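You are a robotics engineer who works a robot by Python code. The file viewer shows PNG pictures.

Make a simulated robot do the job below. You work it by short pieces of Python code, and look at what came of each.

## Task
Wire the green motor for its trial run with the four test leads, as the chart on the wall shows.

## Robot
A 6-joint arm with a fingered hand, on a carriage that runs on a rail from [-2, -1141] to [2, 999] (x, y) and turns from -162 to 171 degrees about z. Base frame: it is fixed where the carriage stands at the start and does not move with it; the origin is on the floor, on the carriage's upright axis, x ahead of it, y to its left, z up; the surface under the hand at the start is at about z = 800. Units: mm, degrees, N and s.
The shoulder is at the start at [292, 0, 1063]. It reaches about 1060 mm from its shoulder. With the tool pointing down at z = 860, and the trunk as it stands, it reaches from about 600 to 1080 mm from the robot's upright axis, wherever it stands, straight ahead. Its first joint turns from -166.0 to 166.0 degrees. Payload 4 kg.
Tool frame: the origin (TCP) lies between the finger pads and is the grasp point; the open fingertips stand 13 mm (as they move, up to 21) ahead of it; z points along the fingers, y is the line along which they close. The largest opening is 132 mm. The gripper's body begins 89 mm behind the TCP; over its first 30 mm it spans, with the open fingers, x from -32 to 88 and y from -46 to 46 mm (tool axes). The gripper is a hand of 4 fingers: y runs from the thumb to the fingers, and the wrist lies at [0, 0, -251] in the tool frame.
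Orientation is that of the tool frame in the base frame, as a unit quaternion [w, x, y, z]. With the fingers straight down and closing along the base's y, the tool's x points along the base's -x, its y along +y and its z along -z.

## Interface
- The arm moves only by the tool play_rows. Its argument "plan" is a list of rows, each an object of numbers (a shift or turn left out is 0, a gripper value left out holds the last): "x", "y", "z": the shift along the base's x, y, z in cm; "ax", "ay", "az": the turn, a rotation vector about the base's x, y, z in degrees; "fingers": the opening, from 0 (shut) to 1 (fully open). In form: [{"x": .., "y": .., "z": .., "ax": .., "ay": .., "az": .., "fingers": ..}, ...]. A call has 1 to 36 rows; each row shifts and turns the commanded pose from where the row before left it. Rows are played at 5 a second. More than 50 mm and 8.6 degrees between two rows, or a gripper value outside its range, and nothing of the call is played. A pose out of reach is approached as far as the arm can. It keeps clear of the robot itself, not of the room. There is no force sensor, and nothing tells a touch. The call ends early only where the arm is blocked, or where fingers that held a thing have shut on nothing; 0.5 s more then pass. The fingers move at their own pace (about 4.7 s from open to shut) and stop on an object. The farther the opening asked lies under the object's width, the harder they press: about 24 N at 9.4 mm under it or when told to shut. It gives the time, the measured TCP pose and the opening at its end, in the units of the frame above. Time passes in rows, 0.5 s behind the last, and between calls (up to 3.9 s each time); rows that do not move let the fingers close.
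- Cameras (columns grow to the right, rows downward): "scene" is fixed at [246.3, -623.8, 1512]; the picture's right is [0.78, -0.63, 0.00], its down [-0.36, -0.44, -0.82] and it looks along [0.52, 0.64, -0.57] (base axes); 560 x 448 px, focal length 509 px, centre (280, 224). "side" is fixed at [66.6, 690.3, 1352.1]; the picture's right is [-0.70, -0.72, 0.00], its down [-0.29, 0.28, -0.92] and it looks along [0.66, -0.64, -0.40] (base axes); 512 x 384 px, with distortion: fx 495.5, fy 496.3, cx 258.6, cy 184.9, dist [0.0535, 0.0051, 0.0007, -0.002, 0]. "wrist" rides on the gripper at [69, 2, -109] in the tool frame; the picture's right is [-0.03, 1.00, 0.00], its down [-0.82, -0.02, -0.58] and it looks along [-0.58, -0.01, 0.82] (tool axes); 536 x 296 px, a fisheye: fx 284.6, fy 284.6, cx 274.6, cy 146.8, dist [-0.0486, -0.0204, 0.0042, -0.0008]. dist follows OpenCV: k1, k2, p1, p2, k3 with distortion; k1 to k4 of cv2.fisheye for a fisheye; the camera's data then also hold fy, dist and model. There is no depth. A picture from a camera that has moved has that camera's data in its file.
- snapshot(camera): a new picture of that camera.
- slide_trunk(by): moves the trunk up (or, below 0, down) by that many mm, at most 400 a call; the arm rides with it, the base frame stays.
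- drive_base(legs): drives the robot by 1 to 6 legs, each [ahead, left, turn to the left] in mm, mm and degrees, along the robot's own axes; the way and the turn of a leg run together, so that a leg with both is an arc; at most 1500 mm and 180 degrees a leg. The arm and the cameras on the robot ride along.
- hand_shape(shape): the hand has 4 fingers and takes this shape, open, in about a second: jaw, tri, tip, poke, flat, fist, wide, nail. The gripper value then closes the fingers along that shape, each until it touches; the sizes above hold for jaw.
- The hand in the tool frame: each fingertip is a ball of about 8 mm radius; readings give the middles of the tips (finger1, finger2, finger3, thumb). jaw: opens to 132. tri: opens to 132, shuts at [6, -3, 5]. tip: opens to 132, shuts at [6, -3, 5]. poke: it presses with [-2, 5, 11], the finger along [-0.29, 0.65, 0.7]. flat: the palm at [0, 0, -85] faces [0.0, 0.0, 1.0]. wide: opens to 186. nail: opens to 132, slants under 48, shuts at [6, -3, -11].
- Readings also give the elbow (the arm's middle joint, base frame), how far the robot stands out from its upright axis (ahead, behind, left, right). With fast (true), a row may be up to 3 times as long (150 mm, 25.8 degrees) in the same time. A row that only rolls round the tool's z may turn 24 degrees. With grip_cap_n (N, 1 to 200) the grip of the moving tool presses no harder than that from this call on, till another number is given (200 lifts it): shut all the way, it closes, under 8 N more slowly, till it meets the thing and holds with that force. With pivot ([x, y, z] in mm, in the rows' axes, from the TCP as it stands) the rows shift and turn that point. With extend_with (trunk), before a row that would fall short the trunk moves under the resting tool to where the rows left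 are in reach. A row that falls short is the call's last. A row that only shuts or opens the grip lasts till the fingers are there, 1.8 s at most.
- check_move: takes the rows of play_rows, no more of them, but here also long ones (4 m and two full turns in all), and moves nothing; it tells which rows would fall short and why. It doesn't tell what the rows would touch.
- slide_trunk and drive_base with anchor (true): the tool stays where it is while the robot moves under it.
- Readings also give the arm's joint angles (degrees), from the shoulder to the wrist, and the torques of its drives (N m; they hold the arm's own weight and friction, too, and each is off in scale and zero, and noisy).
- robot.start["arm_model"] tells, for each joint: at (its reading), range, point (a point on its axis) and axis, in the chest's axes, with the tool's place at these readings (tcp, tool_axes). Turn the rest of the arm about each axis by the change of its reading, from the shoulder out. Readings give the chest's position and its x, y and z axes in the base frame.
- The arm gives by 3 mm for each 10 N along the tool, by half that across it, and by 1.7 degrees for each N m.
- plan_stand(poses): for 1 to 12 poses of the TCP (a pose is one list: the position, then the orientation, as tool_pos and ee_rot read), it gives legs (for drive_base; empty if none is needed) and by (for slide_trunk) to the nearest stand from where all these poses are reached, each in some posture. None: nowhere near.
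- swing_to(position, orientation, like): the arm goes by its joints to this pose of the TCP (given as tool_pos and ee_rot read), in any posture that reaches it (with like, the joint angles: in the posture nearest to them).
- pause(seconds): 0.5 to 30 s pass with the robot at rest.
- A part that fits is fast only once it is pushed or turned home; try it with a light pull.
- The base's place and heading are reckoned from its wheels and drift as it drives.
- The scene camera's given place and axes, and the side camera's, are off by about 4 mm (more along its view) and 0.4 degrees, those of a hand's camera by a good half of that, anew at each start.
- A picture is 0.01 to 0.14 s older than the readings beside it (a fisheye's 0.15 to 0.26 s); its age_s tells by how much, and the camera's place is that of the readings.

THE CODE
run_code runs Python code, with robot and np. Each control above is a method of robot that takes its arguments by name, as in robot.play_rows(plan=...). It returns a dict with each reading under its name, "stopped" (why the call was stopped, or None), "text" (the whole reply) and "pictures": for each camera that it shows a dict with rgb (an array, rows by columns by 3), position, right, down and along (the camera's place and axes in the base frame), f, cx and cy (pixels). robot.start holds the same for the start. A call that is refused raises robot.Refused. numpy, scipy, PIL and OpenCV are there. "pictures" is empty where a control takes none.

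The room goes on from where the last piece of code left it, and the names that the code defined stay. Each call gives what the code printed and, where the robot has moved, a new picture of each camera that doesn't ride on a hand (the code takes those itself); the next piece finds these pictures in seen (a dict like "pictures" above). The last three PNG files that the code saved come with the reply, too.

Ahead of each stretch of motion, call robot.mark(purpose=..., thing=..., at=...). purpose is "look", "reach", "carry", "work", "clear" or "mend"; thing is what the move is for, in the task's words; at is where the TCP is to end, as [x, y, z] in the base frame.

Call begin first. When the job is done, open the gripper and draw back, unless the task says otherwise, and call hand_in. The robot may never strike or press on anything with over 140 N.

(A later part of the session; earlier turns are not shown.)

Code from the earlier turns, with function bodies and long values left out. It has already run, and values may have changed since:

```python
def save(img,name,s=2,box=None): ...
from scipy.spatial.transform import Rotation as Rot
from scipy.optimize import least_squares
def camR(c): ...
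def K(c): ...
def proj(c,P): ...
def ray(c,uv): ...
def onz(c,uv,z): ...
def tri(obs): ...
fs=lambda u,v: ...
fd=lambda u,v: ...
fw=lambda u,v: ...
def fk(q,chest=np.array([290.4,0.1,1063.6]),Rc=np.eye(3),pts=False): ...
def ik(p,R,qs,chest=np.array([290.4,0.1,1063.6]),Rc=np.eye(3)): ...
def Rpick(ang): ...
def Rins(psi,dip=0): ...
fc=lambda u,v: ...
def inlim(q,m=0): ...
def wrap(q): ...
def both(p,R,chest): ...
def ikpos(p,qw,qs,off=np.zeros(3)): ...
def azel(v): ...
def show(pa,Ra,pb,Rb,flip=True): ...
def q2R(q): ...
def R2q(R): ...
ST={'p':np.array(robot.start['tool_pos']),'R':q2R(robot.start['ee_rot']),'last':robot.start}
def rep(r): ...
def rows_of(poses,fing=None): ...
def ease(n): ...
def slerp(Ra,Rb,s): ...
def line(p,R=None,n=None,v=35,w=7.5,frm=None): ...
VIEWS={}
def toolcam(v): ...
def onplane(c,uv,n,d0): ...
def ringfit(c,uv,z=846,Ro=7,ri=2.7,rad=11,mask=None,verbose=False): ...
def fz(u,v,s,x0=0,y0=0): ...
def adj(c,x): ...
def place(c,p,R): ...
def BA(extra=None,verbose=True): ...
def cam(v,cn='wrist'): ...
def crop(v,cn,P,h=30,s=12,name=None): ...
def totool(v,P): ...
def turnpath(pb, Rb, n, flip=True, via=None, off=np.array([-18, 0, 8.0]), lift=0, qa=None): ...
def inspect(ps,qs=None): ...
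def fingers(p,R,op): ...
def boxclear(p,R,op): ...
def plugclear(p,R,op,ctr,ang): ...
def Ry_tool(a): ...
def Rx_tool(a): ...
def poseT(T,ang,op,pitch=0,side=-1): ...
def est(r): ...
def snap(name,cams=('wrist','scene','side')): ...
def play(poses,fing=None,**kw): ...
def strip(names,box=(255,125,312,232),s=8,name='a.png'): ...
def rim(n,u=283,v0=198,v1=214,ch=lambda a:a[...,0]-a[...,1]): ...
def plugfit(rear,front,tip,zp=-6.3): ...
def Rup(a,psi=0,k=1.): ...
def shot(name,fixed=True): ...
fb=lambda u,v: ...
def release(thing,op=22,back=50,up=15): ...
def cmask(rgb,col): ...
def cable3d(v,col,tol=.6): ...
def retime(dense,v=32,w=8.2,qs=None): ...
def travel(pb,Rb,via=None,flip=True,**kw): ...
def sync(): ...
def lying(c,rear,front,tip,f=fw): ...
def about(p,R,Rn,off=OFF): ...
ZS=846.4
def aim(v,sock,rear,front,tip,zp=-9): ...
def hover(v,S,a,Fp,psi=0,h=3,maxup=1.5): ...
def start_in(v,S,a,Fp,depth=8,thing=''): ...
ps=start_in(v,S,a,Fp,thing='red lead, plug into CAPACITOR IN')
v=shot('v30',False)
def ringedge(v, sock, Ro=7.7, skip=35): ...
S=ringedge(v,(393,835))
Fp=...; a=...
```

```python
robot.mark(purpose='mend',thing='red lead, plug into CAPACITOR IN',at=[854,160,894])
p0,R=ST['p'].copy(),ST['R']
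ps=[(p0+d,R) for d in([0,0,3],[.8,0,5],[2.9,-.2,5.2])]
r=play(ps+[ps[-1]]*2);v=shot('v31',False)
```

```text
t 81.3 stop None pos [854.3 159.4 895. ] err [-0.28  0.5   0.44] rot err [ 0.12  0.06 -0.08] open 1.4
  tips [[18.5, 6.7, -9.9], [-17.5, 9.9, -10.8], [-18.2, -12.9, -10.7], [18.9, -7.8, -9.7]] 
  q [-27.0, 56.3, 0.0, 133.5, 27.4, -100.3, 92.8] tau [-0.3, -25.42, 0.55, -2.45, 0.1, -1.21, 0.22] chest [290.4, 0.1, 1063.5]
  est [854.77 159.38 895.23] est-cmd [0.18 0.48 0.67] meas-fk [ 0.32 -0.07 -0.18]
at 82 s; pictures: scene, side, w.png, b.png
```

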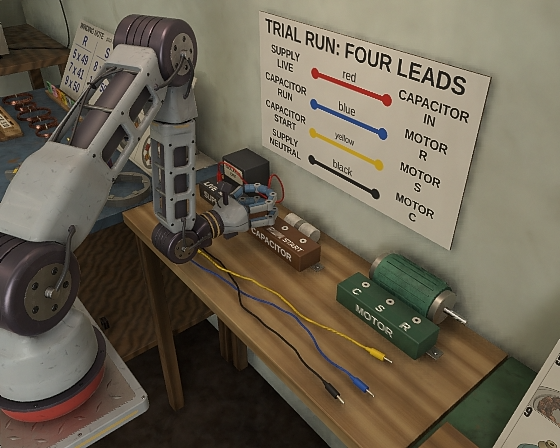

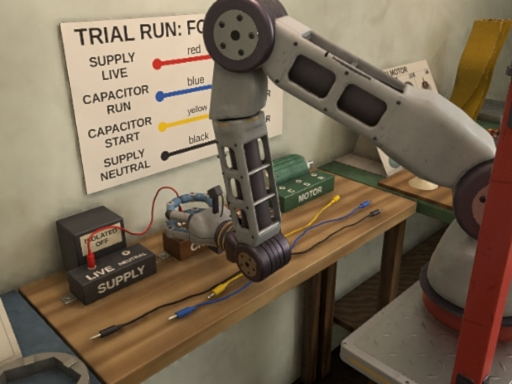

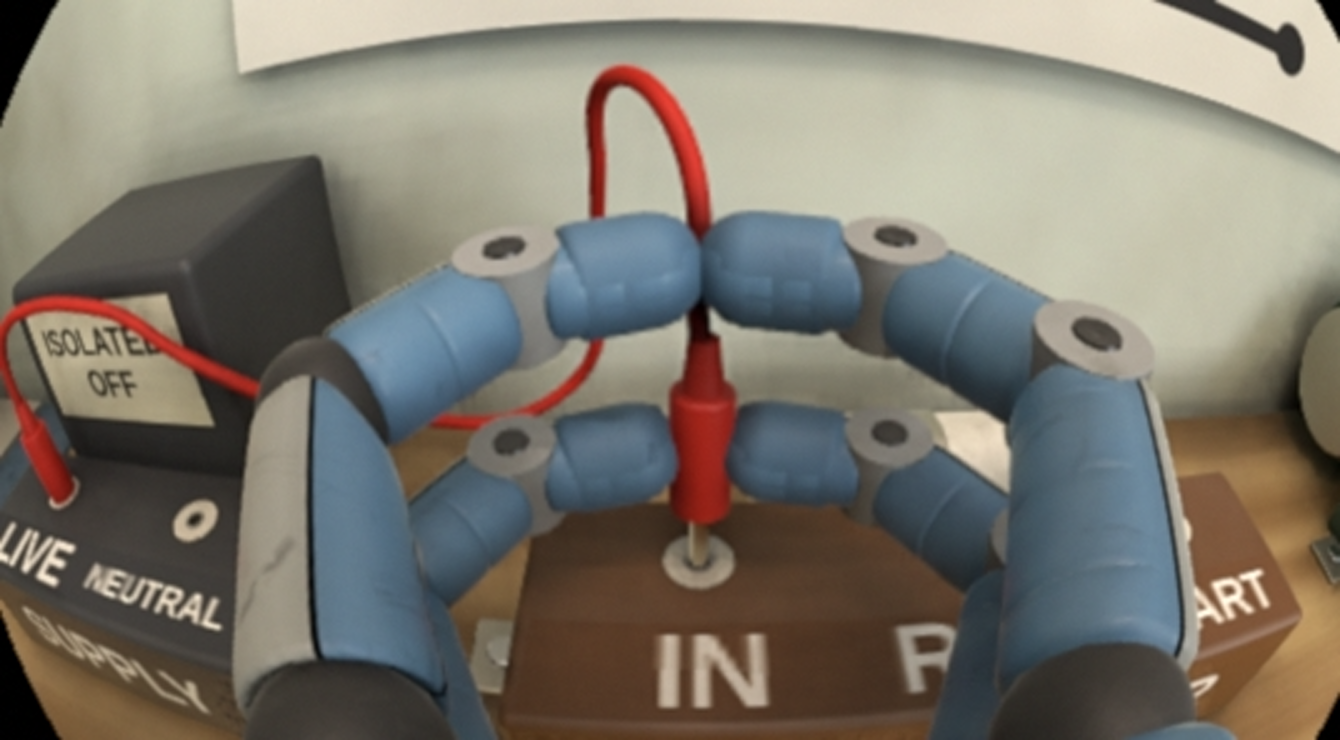

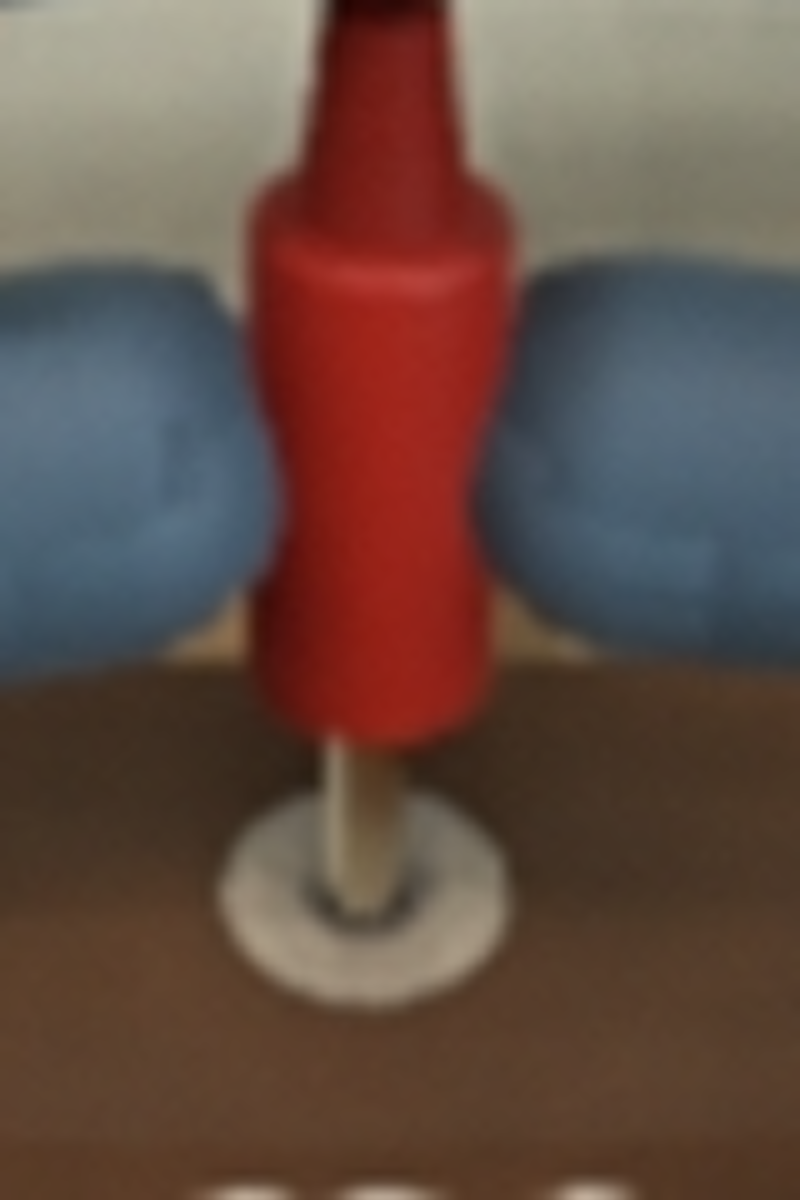

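```python
def aim(v,sock,rear,front,tip,zp=-10):
    S=ringedge(v,sock);a,Fp=plugfit(fb(*rear),fb(*front),fb(*tip),zp);T=v['p']+v['R']@(Fp+17*a)
    print('socket',S,'tip',T,'diff',S-T,'axis',np.degrees(v['R']@a)[:2]);return S,a,Fp
def start_in(v,S,a,Fp,depth=8,thing=''):
    ST['p']=v['p'].copy();R=ST['R'];T=v['p']+v['R']@(Fp+17*a);d=S-T
    G=v['p']+v['R']@(Fp+a*(-18-Fp[0])/a[0]);lean=(T-G)*[1,1,0]
    p0=ST['p']+d
    robot.mark(purpose='work',thing=thing,at=[float(x) for x in p0+lean-[0,0,18]])
    ps=[(p0+[0,0,-d[2]*.6],R)]+[(p0+lean*np.interp(z,[0,1,4,8],[0,0,.15,1])-[0,0,z],R) for z in np.linspace(0,depth,5)]
    print('lean',lean);return ps
S,a,Fp=aim(v,(366,897),(382,282),(372,748),(364,920))
ps=start_in(v,S,a,Fp,thing='red lead, plug into CAPACITOR IN');r=play(ps+[ps[-1]]*2);v=shot('v32',False)
```

```text
ring [843.99 160.1    7.58] n 37 sd 0.08 eye [843.6  160.05]
s,y,pitch,yaw [13.54 -1.28 -6.29 -1.8 ] res [ 0.02  0.04 -0.05 -0.09  0.03  0.05] front [-31.45  -1.7  -11.48] tip [-48.34  -2.23 -13.34]
socket [843.99 160.1  846.4 ] tip [842.72 160.18 846.5 ] diff [ 1.27 -0.08 -0.1 ] axis [-4.75  0.11]
lean [-2.53  0.06 -0.  ]
t 83.2 stop None pos [853.1 158.1 888.1] err [-0.4  -1.26  0.98] rot err [ 0.12 -0.1  -0.08] open 1.4
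  tips [[18.5, 6.7, -9.9], [-17.5, 9.9, -10.8], [-18.2, -12.9, -10.7], [18.9, -7.8, -9.7]] 
  q [-27.1, 57.5, 0.0, 133.1, 27.6, -101.0, 93.2] tau [0.06, -23.09, 0.51, -1.66, 0.09, -0.56, 0.18] chest [290.3, 0.1, 1063.6]
  est [853.52 158.8  887.96] est-cmd [ 0.02 -0.55  0.84] meas-fk [ 0.39 -1.27  0.44]
at 83 s; pictures: scene, side, w.png, b.png
```

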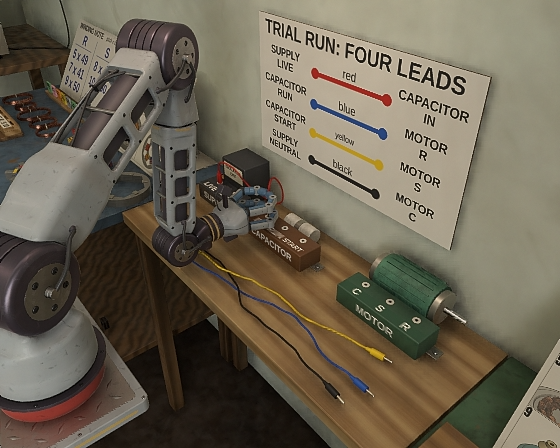

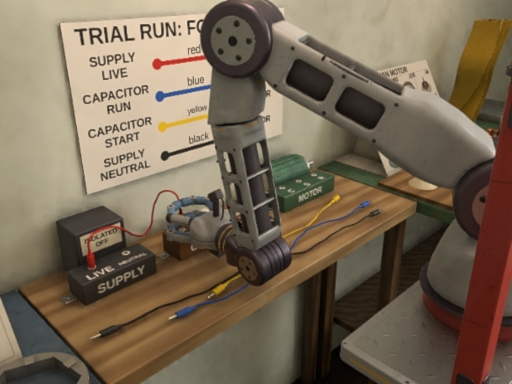

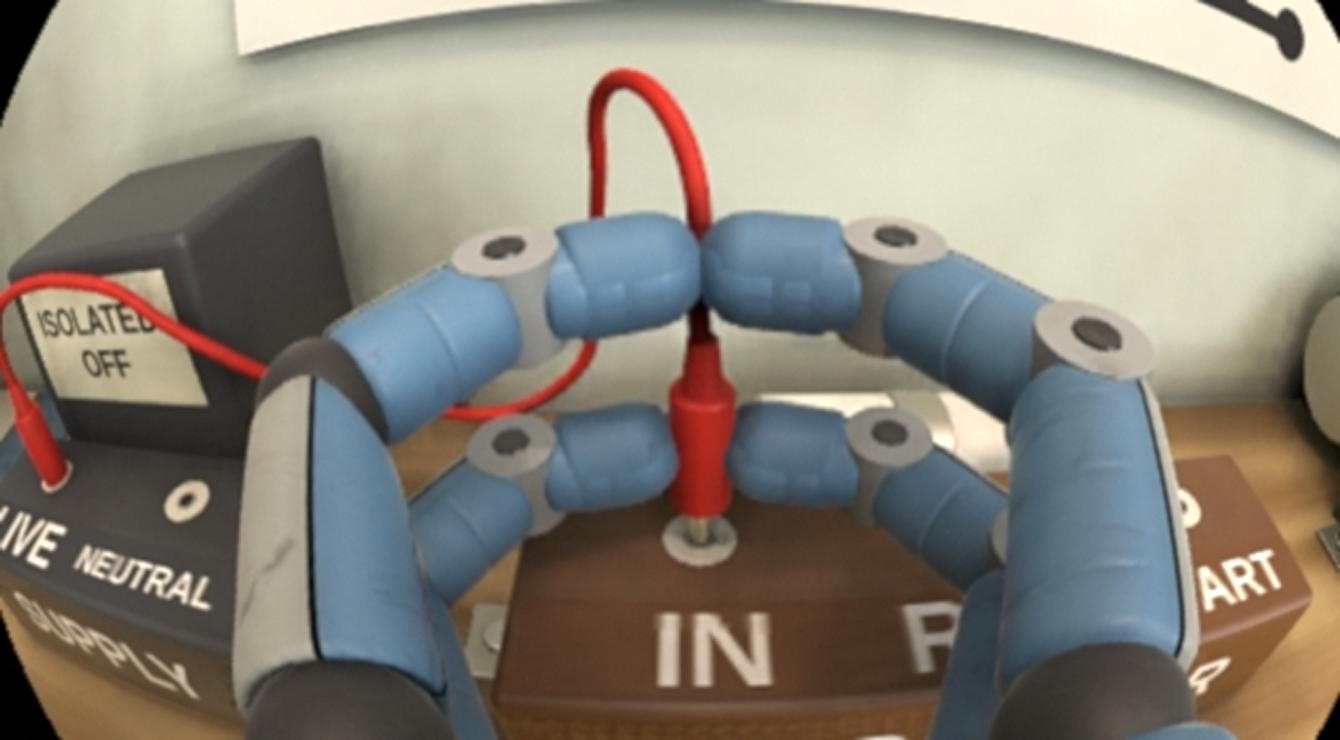

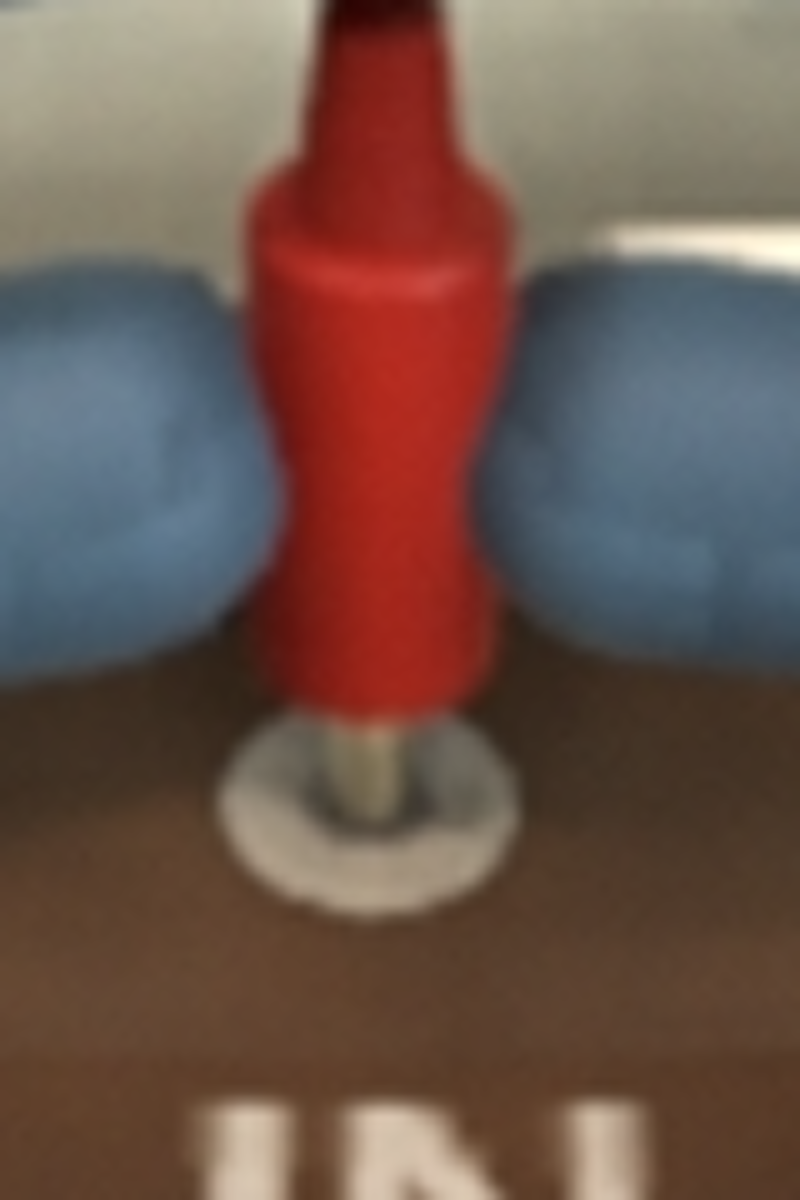

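```python
def press(dz,dxy=(0,0),cap=14):
    p0,R=ST['p'].copy(),ST['R'];n=int(np.ceil(dz/3))+2
    ps=[(p0+[dxy[0]*min(1,3*s),dxy[1]*min(1,3*s),-dz*s],R) for s in ease(n)]
    return play(ps+[ps[-1]]*2,0,grip_cap_n=cap)
r=press(16.5);v=shot('v33',False)
```

```text
t 85.3 stop None pos [853.7 158.7 875.6] err [ 0.2  -0.66  4.98] rot err [ 0.36 -0.26  0.01] open 0.0
  tips [[18.5, 6.7, -9.9], [-17.7, 9.5, -12.1], [-17.8, -12.5, -10.4], [18.9, -7.8, -9.7]] 
  q [-27.0, 59.5, 0.0, 132.0, 27.6, -102.0, 93.8] tau [0.2, -16.47, 0.68, 0.32, -0.02, 2.32, 0.18] chest [289.9, 0.1, 1063.7]
  est [854.25 158.89 875.77] est-cmd [ 0.74 -0.47  5.15] meas-fk [ 0.19 -0.42 -0.08]
at 85 s; pictures: scene, side, w.png, b.png
```

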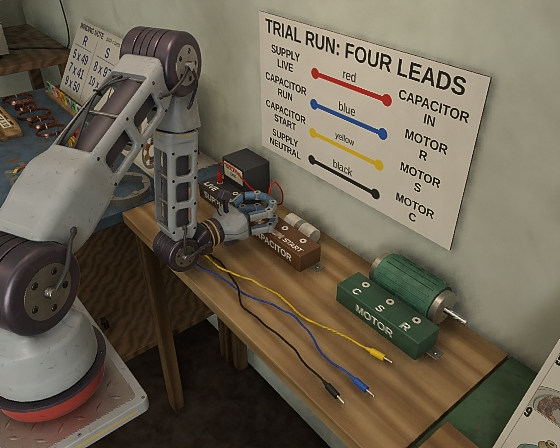

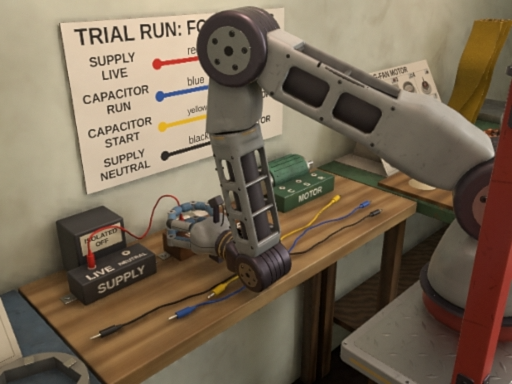

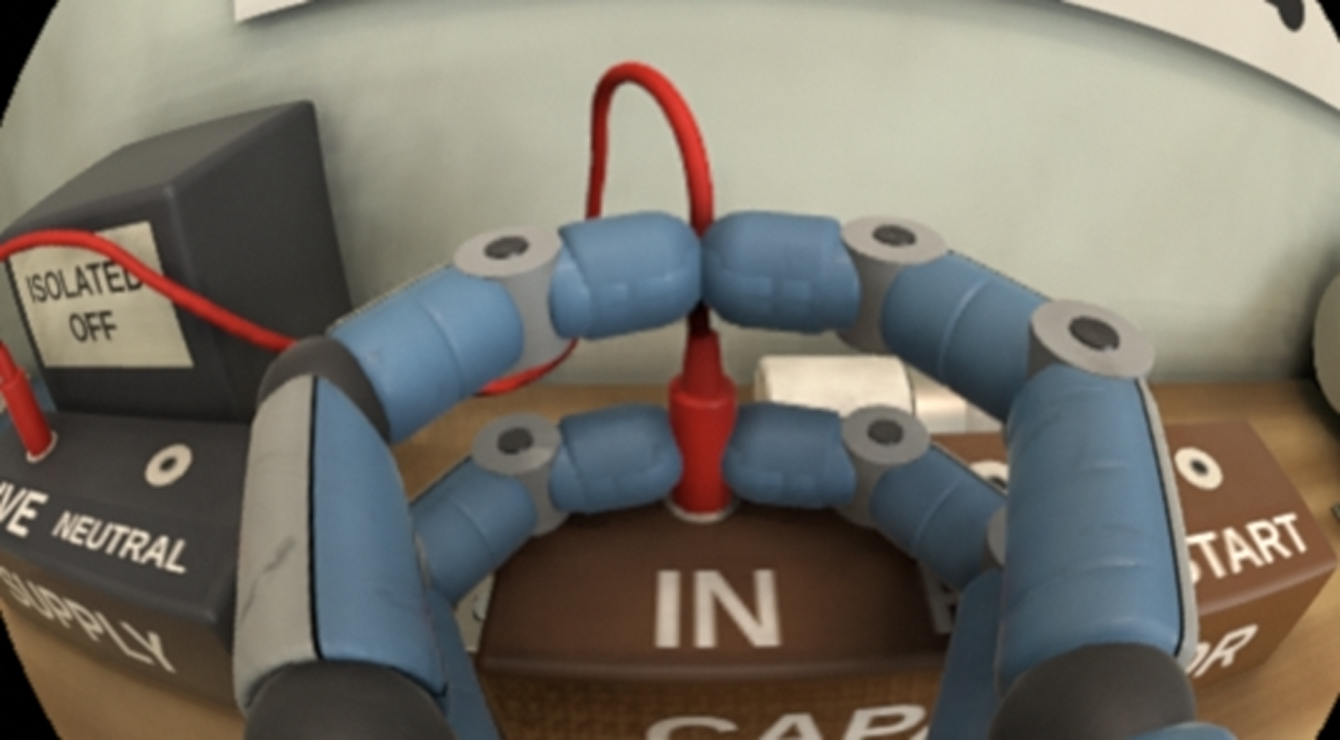

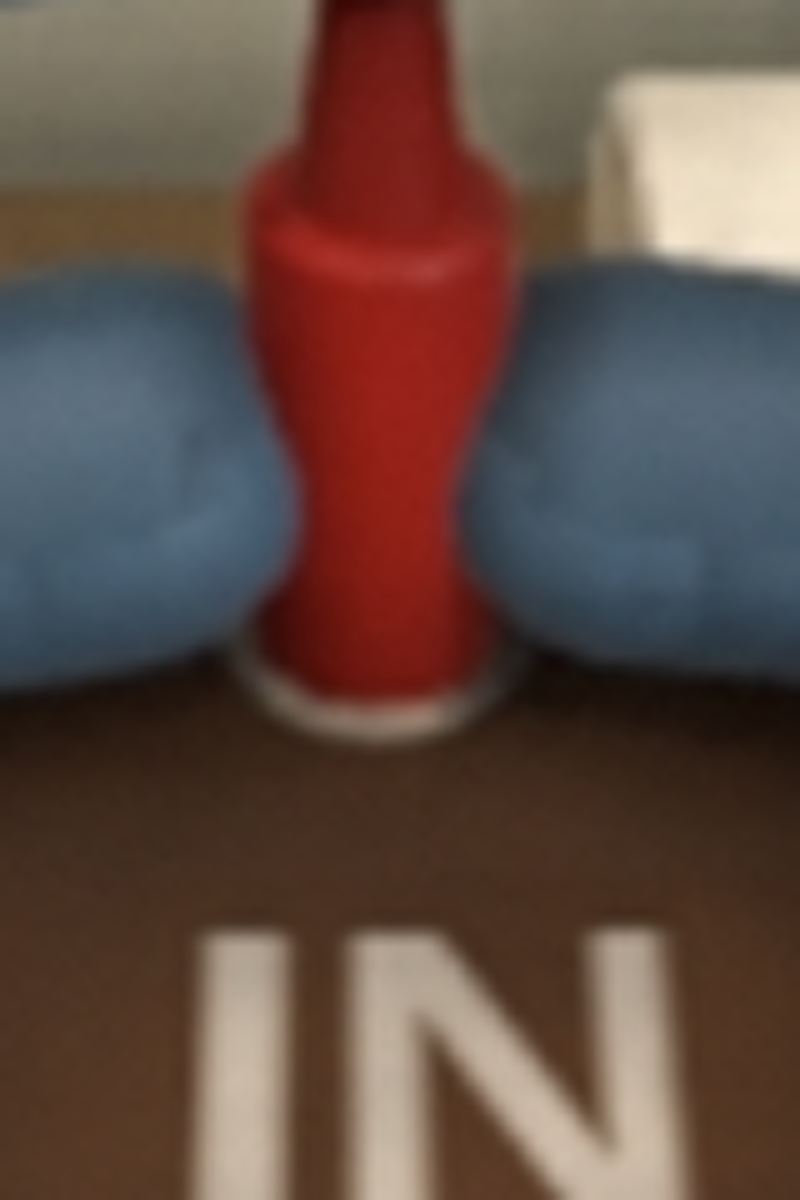

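```python
def band(n,u=None,v0=196,v1=218):
    a=VIEWS[n]['wrist']['rgb'].astype(float);g=a.min(2);u=u or 282
    pr=g[v0:v1,u-2:u+3].mean(1);k=pr.argmax();x=np.arange(len(pr));xf=np.arange(0,len(pr)-1,.02)
    from scipy.interpolate import CubicSpline
    f=CubicSpline(x,pr)(xf);kk=f.argmax();lo1,lo2=pr[max(k-6,0):max(k-3,1)].min(),pr[k+4:k+7].min()
    a_=xf[:kk][f[:kk]<(f[kk]+lo1)/2][-1];b_=xf[kk:][f[kk:]<(f[kk]+lo2)/2][0];return round(b_-a_,2),round(v0+b_,2)
p0,R=ST['p'].copy(),ST['R']
r=play([(p0+[0,0,z],R) for z in(-1,-2,-2,-2)]);v=snap('v34')
def pull(extra=1.2):
    p0,R=ST['p'].copy(),ST['R'];dz=est(ST['last'])[0][2]-p0[2]+extra
    return play([(p0+[0,0,dz*s],R) for s in(.4,.8,1,1,1)])
r=pull();v=snap('v35');strip(['v33','v34','v35'])
print([band(n,283) for n in('v19','v20','v21','v22')],[band(n,280) for n in('v33','v34','v35')])
```

```text
t 86.2 stop None pos [853.6 159.2 875.3] err [ 0.1  -0.16  6.68] rot err [ 0.28 -0.43  0.09] open 0.0
  tips [[18.5, 6.7, -9.9], [-17.7, 9.5, -12.1], [-17.8, -12.5, -10.4], [18.9, -7.8, -9.7]] 
  q [-27.1, 59.7, 0.0, 131.9, 27.7, -102.1, 93.9] tau [-0.29, -12.85, 0.35, 1.62, -0.38, 3.47, 0.15] chest [290.9, -0.2, 1062.6]
  est [854.03 159.44 874.93] est-cmd [0.52 0.09 6.31] meas-fk [ 0.39 -0.51  0.82]
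t 87.3 stop None pos [853.7 159.8 876.5] err [0.2  0.44 0.37] rot err [0.2  0.06 0.  ] open 0.0
  tips [[18.5, 6.7, -9.9], [-17.7, 9.5, -12.1], [-17.8, -12.5, -10.4], [18.9, -7.8, -9.7]] 
  q [-27.1, 59.2, 0.0, 132.3, 27.7, -101.8, 93.6] tau [-0.07, -23.4, 0.67, -1.95, 0.09, -0.73, 0.12] chest [291.4, 0.0, 1062.3]
  est [853.59 159.36 876.84] est-cmd [ 0.08 -0.    0.71] meas-fk [ 1.29  0.64 -0.36]
[(np.float64(5.38), np.float64(210.08)), (np.float64(3.16), np.float64(207.52)), (np.float64(3.3), np.float64(207.24)), (np.float64(3.22), np.float64(207.9))] [(np.float64(3.58), np.float64(208.52)), (np.float64(3.58), np.float64(207.42)), (np.float64(3.16), np.float64(209.14))]
at 87 s; pictures: scene, side, a.png
```

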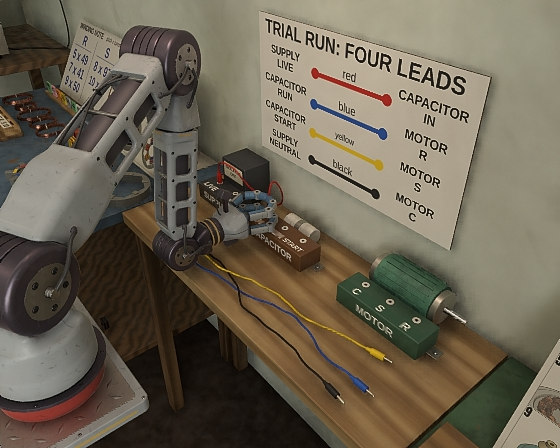

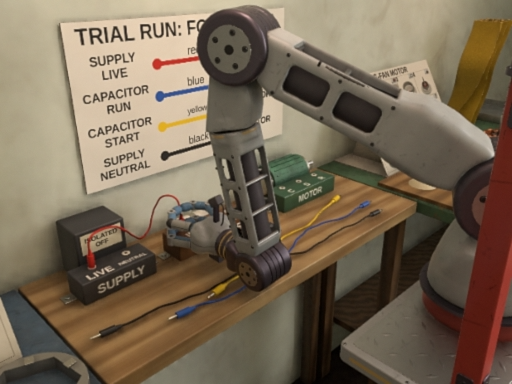

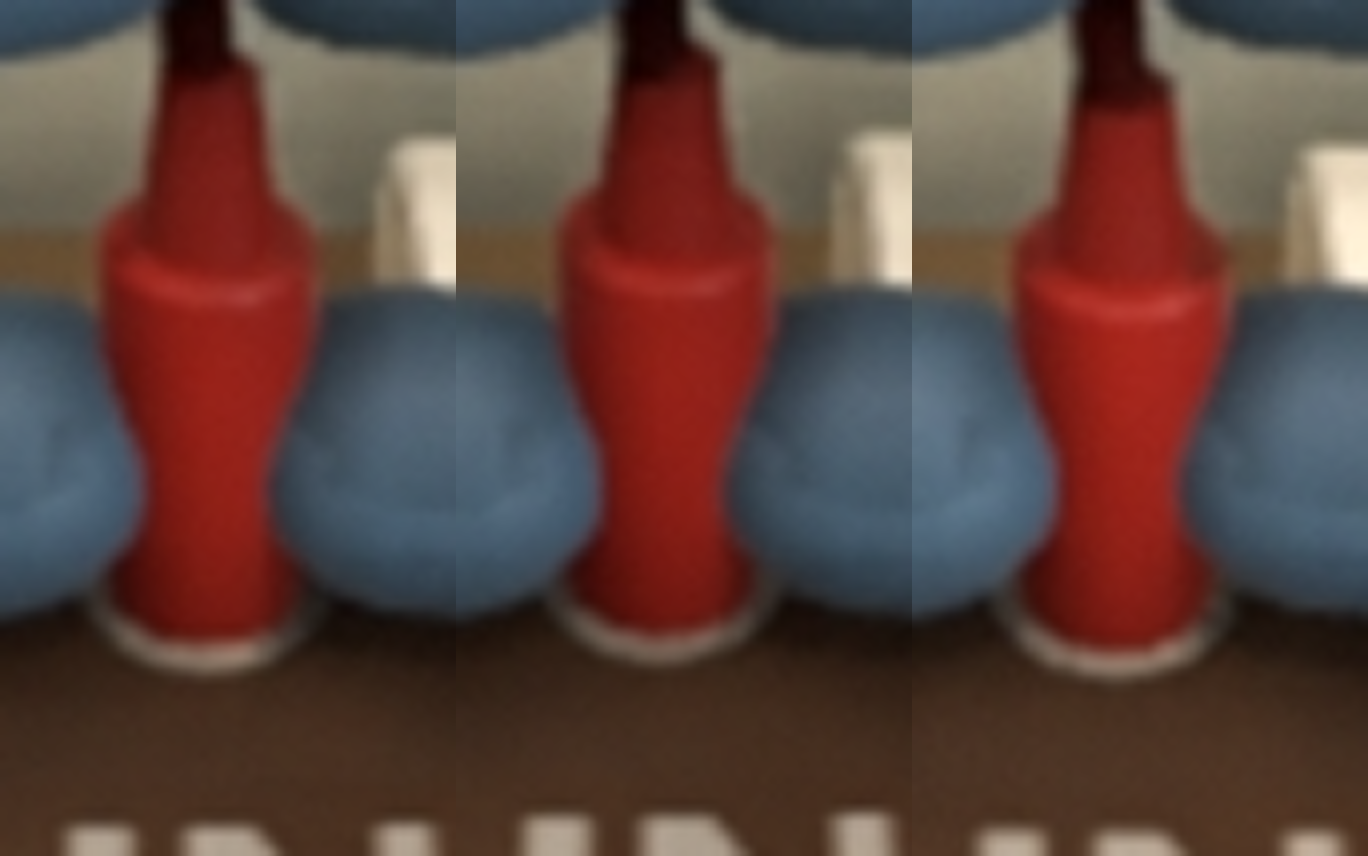

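```python
p0,R=ST['p'].copy(),ST['R']
r=play([(p0+[0,0,1.9],R)]*3);v=snap('v36');b=band('v36',280);print(b)
if b[0]<3.8:
    r=release('red lead, plug in CAPACITOR IN',back=45);v=snap('v37');save(v['wrist']['rgb'],'w.png',2.5)
strip(['v34','v35','v36'])
```

```text
t 88.1 stop None pos [854.3 159.3 877.9] err [ 0.8  -0.06 -0.13] rot err [-0.04 -0.19 -0.08] open 0.0
  tips [[18.5, 6.7, -9.9], [-17.7, 9.5, -12.1], [-17.8, -12.5, -10.4], [18.9, -7.8, -9.7]] 
  q [-27.1, 59.1, 0.0, 132.3, 27.7, -101.9, 93.6] tau [-0.27, -27.95, 0.53, -3.08, 0.1, -2.32, 0.14] chest [292.3, -0.7, 1062.9]
  est [853.99 159.27 878.26] est-cmd [ 0.49 -0.09  0.23] meas-fk [ 1.61 -0.05 -0.4 ]
(np.float64(3.48), np.float64(209.64))
t 90.7 stop None pos [808.  159.9 891.5] err [-0.5   0.56 -0.53] rot err [ 0.03 -0.02  0.16] open 20.9
  tips [[18.8, 19.2, -10.3], [-18.0, 18.9, -10.9], [-18.5, -19.3, -10.0], [19.5, -19.3, -10.9]] 
  q [-31.0, 57.7, 0.0, 139.2, 32.3, -105.9, 97.2] tau [0.03, -24.25, 0.6, -1.45, 0.27, -1.24, 0.2] chest [292.1, -0.7, 1063.0]
  est [807.73 159.54 891.59] est-cmd [-0.78  0.21 -0.44] meas-fk [1.56 0.49 0.05]
at 91 s; pictures: scene, side, w.png, a.png
```

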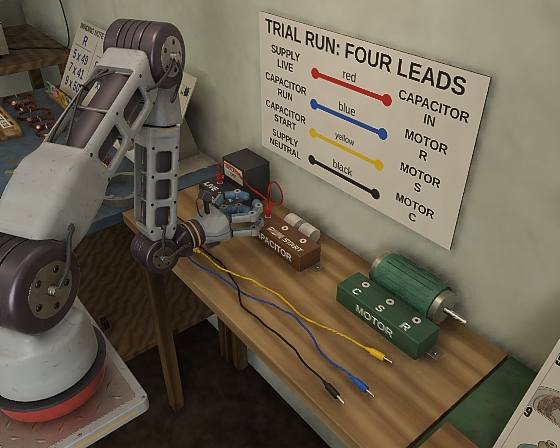

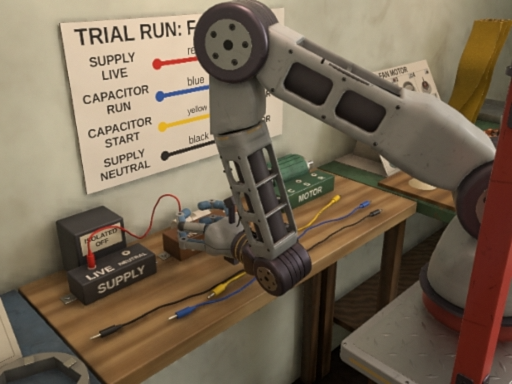

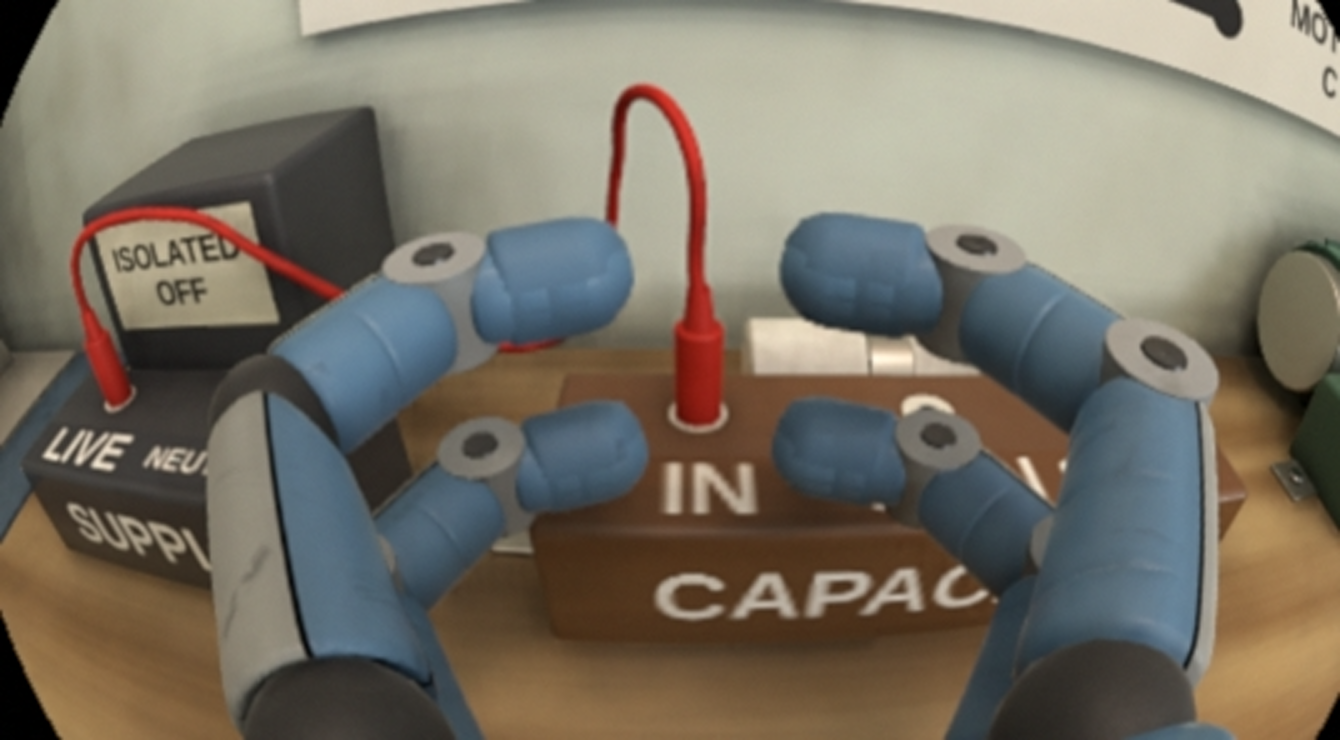

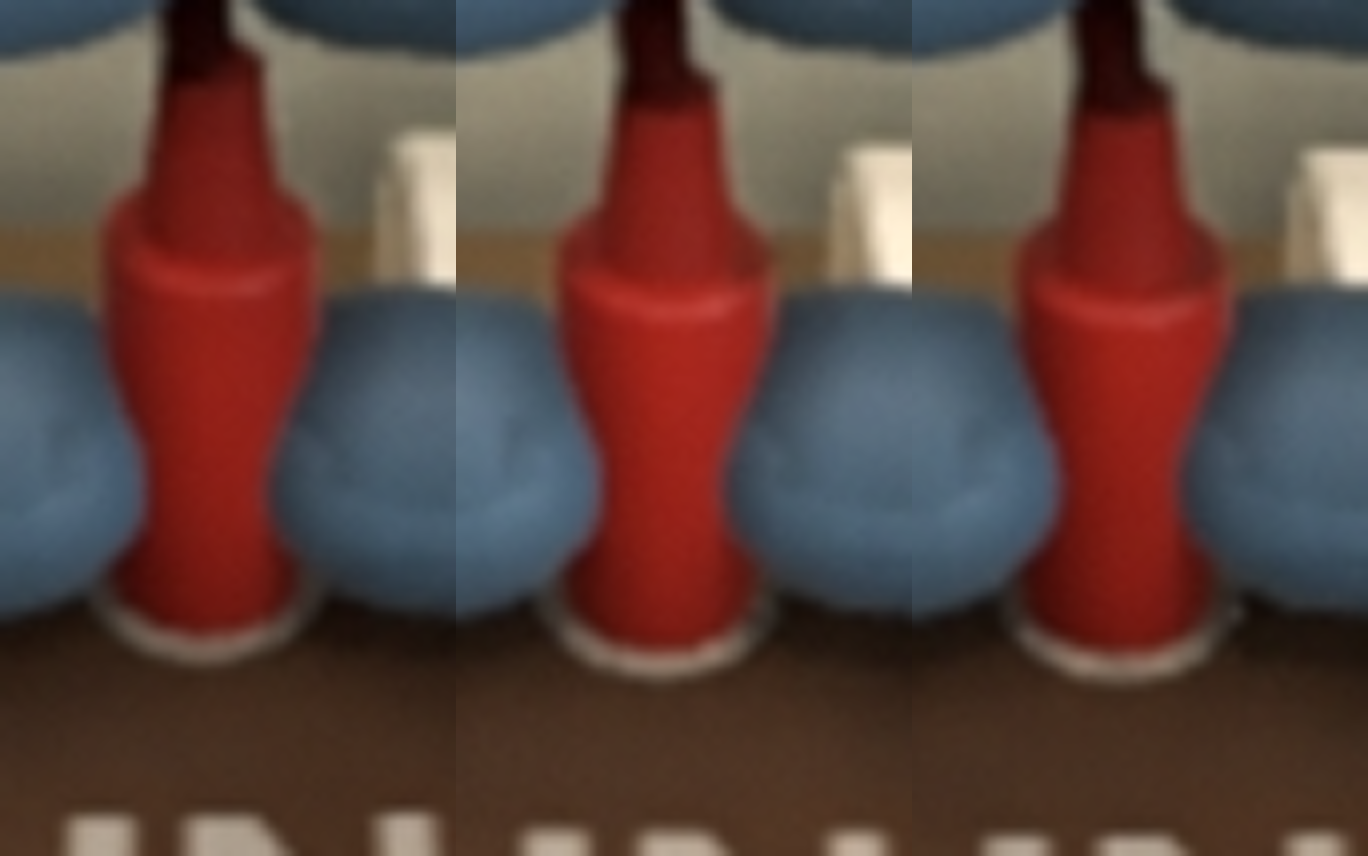

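```python
BODY=np.array([[x,y,z] for x in(-35,35) for y in(-46,46) for z in(-89,-138)]+[[90,y,z] for y in(-22,22) for z in(-98,-132)]+[[-47,0,-110],[-47,0,-140]]+[[50*np.cos(t),50*np.sin(t),z] for t in np.linspace(0,6.28,9) for z in(-190,-251)])
def body(p,R,op=20):
    Fg=np.vstack(fingers(p,R,op));B=BODY@R.T+p
    return round(min(Fg[:,2].min()-9,B[:,2].min())),round(max(Fg[:,0].max()+9,B[:,0].max()))
c=cam('v0');print('black',[onz(c,fz(*u,10,380,50),803) for u in[(60,245),(180,250),(310,254),(400,270)]],'blue',[onz(c,fz(*u,10,380,50),803) for u in[(60,28),(180,22),(310,45),(400,80)]])
sync()
ctr=np.array([668.7,209.3,807]);R=Rpick(97);p=ctr+R[:,0]*21.5;p[2]=826
ps,qs=travel(p,R,via=[[780,160,960],[700,185,930]],w=12);inspect(ps,qs);print([body(*x) for x in ps])
```

```text
black [array([687.69, 164.9 , 803.  ]), array([687.17, 189.  , 803.  ]), array([686.04, 216.28, 803.  ]), array([687.7 , 236.57, 803.  ])] blue [array([647.21, 159.67, 803.  ]), array([644.1 , 182.67, 803.  ]), array([645.83, 209.5 , 803.  ]), array([650.5 , 229.62, 803.  ])]
0 [807. 160. 895.] pin [-84. -85.] z [0. 0.] wr [556. 159. 893.] step 3 2.9 [ -31.   56.    0.  140.   32. -103.   92.]
1 [806. 162. 900.] pin [-99. -80.] z [ 1. -2.] wr [555. 159. 907.] step 6 5.8 [ -31.   53.    0.  141.   31. -100.   85.]
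2 [804. 165. 907.] pin [-103.  -71.] z [ 1. -5.] wr [554. 159. 927.] step 8 8.7 [-31.  49.   0. 143.  30. -95.  75.]
3 [800. 169. 914.] pin [-103.  -60.] z [ 3. -9.] wr [552. 159. 952.] step 9 11.7 [-31.  46.   0. 144.  28. -90.  65.]
4 [795. 173. 919.] pin [-101.  -49.] z [  4. -12.] wr [551. 157. 973.] step 8 11.7 [-31.  41.   0. 146.  27. -83.  52.]
5 [789. 177. 922.] pin [-98. -38.] z [  5. -16.] wr [549. 156. 992.] step 8 11.7 [-31.  38.   0. 147.  25. -78.  42.]
6 [783. 181. 924.] pin [-94. -27.] z [  7. -20.] wr [ 548.  154. 1009.] step 8 11.7 [-31.  35.   0. 148.  24. -72.  28.]
7 [775. 184. 924.] pin [-90. -17.] z [  8. -23.] wr [ 547.  152. 1024.] step 8 11.7 [-31.  32.   0. 148.  22. -67.  18.]
8 [767. 186. 923.] pin [-84.  -7.] z [ 10. -27.] wr [ 546.  149. 1037.] step 9 11.7 [-30.  29.   0. 149.  21. -60.   5.]
9 [758. 188. 920.] pin [-78.   2.] z [ 11. -31.] wr [ 546.  147. 1048.] step 9 11.7 [-30.  27.   0. 149.  19. -55.  -5.]
10 [749. 189. 917.] pin [-71.  10.] z [ 12. -34.] wr [ 547.  145. 1058.] step 10 11.7 [-29.  25.   0. 149.  18. -50. -15.]
11 [740. 190. 914.] pin [-62.  18.] z [ 14. -38.] wr [ 548.  143. 1068.] step 10 11.7 [-29.  24.   0. 149.  17. -45. -25.]
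12 [731. 190. 909.] pin [-52.  24.] z [ 15. -41.] wr [ 550.  141. 1076.] step 10 11.7 [-28.  22.   0. 149.  15. -39. -39.]
13 [723. 190. 905.] pin [-40.  29.] z [ 17. -45.] wr [ 553.  139. 1082.] step 10 11.7 [-28.  21.   0. 148.  14. -34. -49.]
14 [714. 189. 900.] pin [-27.  32.] z [ 18. -49.] wr [ 557.  138. 1088.] step 10 11.7 [-27.  20.   0. 148.  13. -29. -59.]
15 [706. 188. 894.] pin [-14.  33.] z [ 19. -52.] wr [ 562.  138. 1094.] step 9 11.7 [-27.  19.   0. 147.  12. -24. -69.]
16 [699. 187. 889.] pin [-0. 32.] z [ 20. -56.] wr [ 568.  138. 1098.] step 9 11.7 [-26.  19.   0. 146.  10. -19. -79.]
17 [693. 185. 883.] pin [13. 30.] z [ 22. -60.] wr [ 576.  139. 1101.] step 9 11.7 [-26.  19.   0. 145.   9. -14. -89.]
18 [687. 184. 877.] pin [26. 26.] z [ 23. -64.] wr [ 585.  142. 1102.] step 8 11.7 [-26.  19.   0. 143.   8.  -9. -99.]
19 [683. 184. 871.] pin [38. 22.] z [ 24. -68.] wr [ 596.  145. 1103.] step 8 11.7 [ -25.   20.    0.  142.    6.   -4. -109.]
20 [679. 183. 864.] pin [49. 17.] z [ 25. -72.] wr [ 608.  149. 1102.] step 8 11.7 [ -25.   21.    0.  140.    5.    1. -119.]
21 [676. 183. 856.] pin [60. 12.] z [ 27. -76.] wr [ 621.  155. 1100.] step 8 11.7 [ -25.   23.    0.  137.    4.    6. -129.]
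22 [674. 184. 849.] pin [70.  8.] z [ 28. -80.] wr [ 634.  163. 1096.] step 8 11.7 [ -25.   25.    0.  135.    3.   11. -139.]
23 [672. 185. 840.] pin [81.  4.] z [ 30. -84.] wr [ 649.  172. 1090.] step 9 11.7 [ -26.   27.    0.  132.    1.   16. -149.]
24 [672. 186. 833.] pin [89.  2.] z [ 31. -87.] wr [ 660.  179. 1084.] step 7 8.7 [ -26.   29.    0.  130.    1.   20. -156.]
25 [671. 187. 828.] pin [94.  0.] z [ 32. -89.] wr [ 668.  185. 1079.] step 5 5.8 [ -26.   30.    0.  128.    0.   22. -160.]
26 [671. 188. 826.] pin [97.  0.] z [  0. -90.] wr [ 671.  188. 1077.] step 3 2.9 [ -26.   30.    0.  128.    0.   22. -161.]
would fall short: row 7, 8, 9, 10, 11, 12, 13, 14, 15, 16, 17, 18, 19 (row 7: joint 3 at its end (1 is at the shoulder); short by 7.0 mm and 9.0 degrees; another posture of the arm reaches the last pose; with extend_with the robot looks for a place from which the rows are in reach)
fingertips at the last pose, as now bent (base frame): [[656.0, 168.0, 837.0], [651.0, 203.0, 837.0], [689.0, 208.0, 836.0], [693.0, 171.0, 837.0]]
[(843, 805), (856, 805), (867, 804), (871, 802), (873, 799), (875, 795), (878, 789), (881, 782), (885, 777), (888, 772), (886, 766), (884, 759), (883, 751), (882, 742), (882, 733), (879, 725), (877, 719), (874, 717), (870, 718), (864, 720), (858, 725), (852, 729), (846, 732), (839, 734), (834, 734), (830, 736), (828, 737)]
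at 91 s; pictures: scene, side
```

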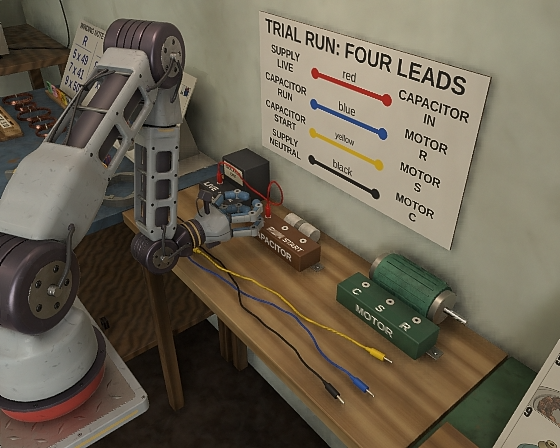

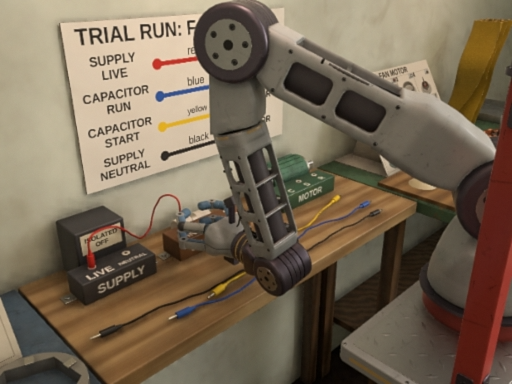

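```python
def report(ps,qs,op=20):
    t=robot.check_move(plan=rows_of(ps))['text'].split('\n')[0]
    print(len(ps),'q3max',round(max(q[3] for q in qs),1),'lim',all(inlim(q,1) for q in qs),t);print([body(*x,op) for x in ps])
    return t.startswith('every row') and all(inlim(q,1) for q in qs)
ps,qs=travel(p,R,via=[[800,175,935],[770,205,915]],w=12)
if report(ps,qs):
    robot.mark(purpose='reach',thing='yellow lead, left plug',at=[float(p[0]),float(p[1]),797.])
    r=play(ps+[ps[-1]]*3,16/132,fast=True)
    v=snap('v38');save(v['wrist']['rgb'],'w.png',2.5)
```

```text
27 q3max 144.1 lim True every row is in reach
[(842, 806), (853, 807), (862, 809), (863, 810), (863, 811), (864, 810), (865, 807), (867, 804), (870, 802), (873, 800), (871, 796), (869, 791), (867, 784), (867, 777), (867, 769), (866, 760), (864, 754), (862, 751), (859, 750), (855, 748), (850, 750), (846, 750), (841, 748), (836, 743), (832, 739), (830, 737), (828, 737)]
t 96.9 stop None pos [673.2 187.4 825.6] err [ 1.88 -0.56 -0.4 ] rot err [ 0.09 -0.08 -0.19] open 15.4
  tips [[17.6, 16.2, -11.5], [-18.3, 16.5, -11.4], [-18.1, -15.1, -10.6], [18.9, -15.6, -10.6]] 
  q [-26.2, 29.9, 0.0, 128.0, 0.1, 22.1, -160.7] tau [0.22, -20.26, 0.44, -6.32, 0.09, -0.16, 0.18] chest [292.2, -0.7, 1062.9]
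  est [672.79 187.52 826.28] est-cmd [ 1.47 -0.44  0.28] meas-fk [ 1.79 -0.3  -0.93]
at 97 s; pictures: scene, side, w.png
```

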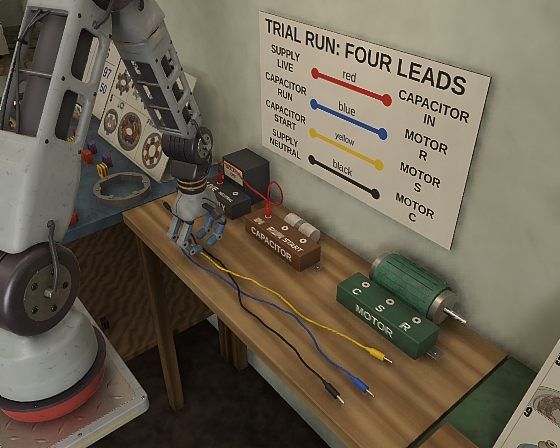

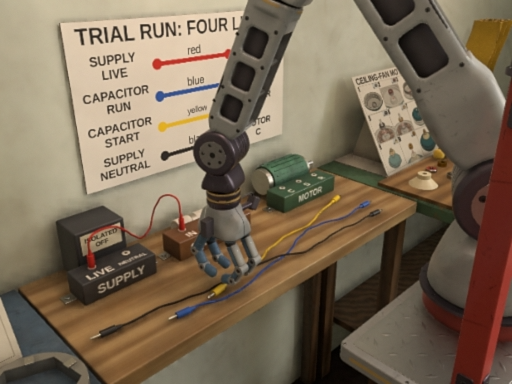

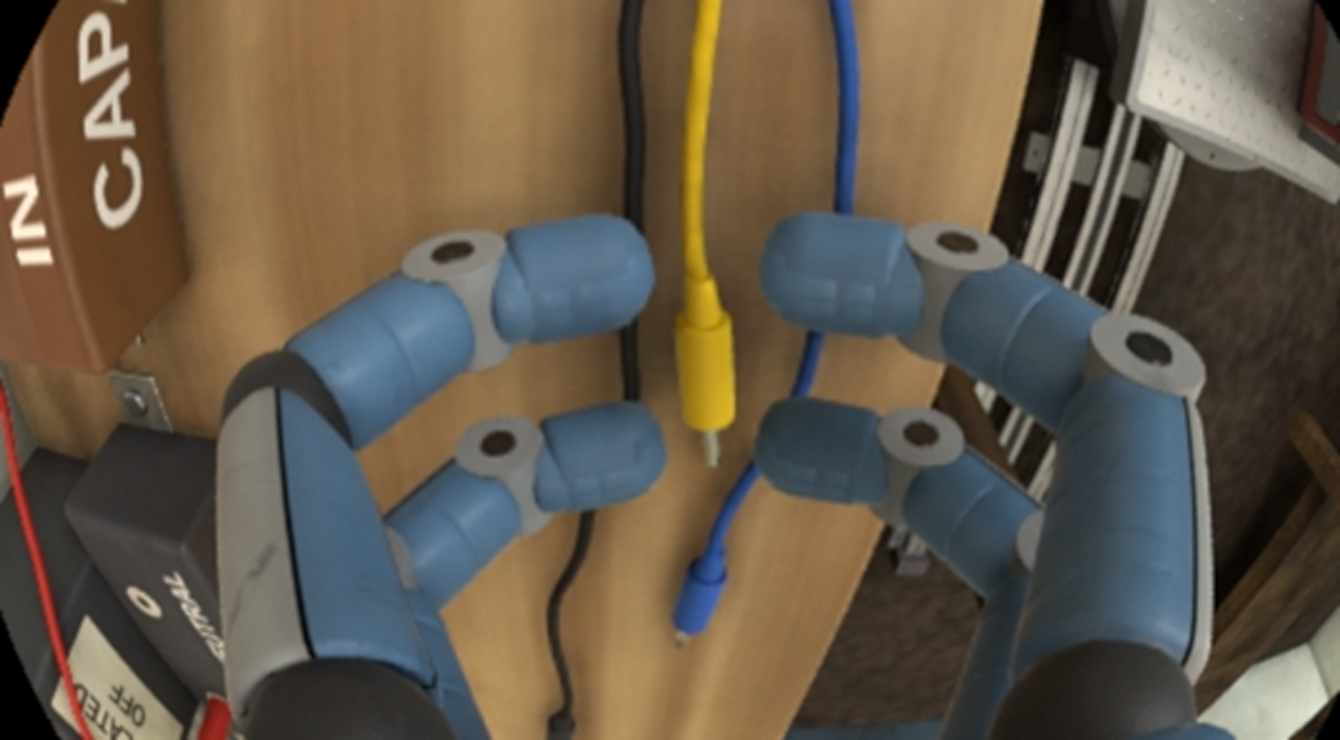

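```python
sync();c=cam(v)
def lying(c,rear,front,tip,f=fw):
    A=onz(c,f(*rear),813.3);B=onz(c,f(*front),813.3);T=onz(c,f(*tip),808.6);d=T-A;ctr=(A+B)/2;ctr[2]=807.3
    ang=np.degrees(np.arctan2(d[1],d[0]));print('ctr',ctr,'ang',ang,'len',np.linalg.norm(B-A),np.linalg.norm((T-B)[:2]));return ctr,ang
ctr,ang=lying(c,(703,331),(709,431),(712,466))
R=Rpick(ang);p=ctr+R[:,0]*21.5
for n,z,us in(('black',803.5,[(632,100),(634,200),(630,340),(631,390)]),('blue',803.5,[(847,100),(844,200),(815,340),(803,385)]),('yel',806,[(698,130),(694,200),(697,265)])):
    print(n,[(R.T@(onz(c,fw(*u),z)-p))[:2] for u in us])
```

```text
ctr [670.13 208.19 807.3 ] ang 99.2648229320262 len 26.439646081399584 15.33441216660338
black [array([ 37.34, -10.23]), array([ 16.88, -11.82]), array([-15.85, -16.15]), array([-29.58, -17.5 ])]
blue [array([35.54, 29.87]), array([14.67, 29.62]), array([-18.54,  24.47]), array([-30.87,  22.11])]
yel [array([31.18,  1.55]), array([17.03, -0.09]), array([ 2.85, -0.39])]
at 97 s; pictures: none, as the robot has not moved
```

```python
def Rz_tool(a): return Rot.from_rotvec([0,0,np.radians(a)]).as_matrix()
G=ctr+R[:,0]*4.5;R2=R@Rz_tool(5.5)
def at(dy,z):
    q=G+R[:,1]*dy+R2[:,0]*18;q[2]=z;return (q,R2)
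ps=[at(*k) for k in((.3,823),(.6,817),(.8,810),(1,805),(2,802),(3.6,799.5),(4.3,797.5),(4.3,797))]
r=play(ps+[ps[-1]],12.6/132)
v=snap('v39');save(v['wrist']['rgb'],'w.png',5,(150,40,420,260))
```

```text
t 98.8 stop None pos [668.4 185.2 800.4] err [0.61 0.11 3.4 ] rot err [ 0.01 -0.32  0.21] open 13.5
  tips [[17.8, 13.8, -10.6], [-17.4, 14.4, -10.7], [-18.1, -13.4, -10.4], [17.8, -15.6, -11.0]] 
  q [-26.3, 33.3, 0.0, 128.9, -0.3, 17.6, -157.3] tau [-0.45, -18.23, 0.58, -2.95, 0.12, 0.69, 0.23] chest [292.1, -0.7, 1063.0]
  est [668.44 185.56 799.6 ] est-cmd [0.65 0.47 2.6 ] meas-fk [ 1.04 -0.7   1.53]
at 99 s; pictures: scene, side, w.png
```

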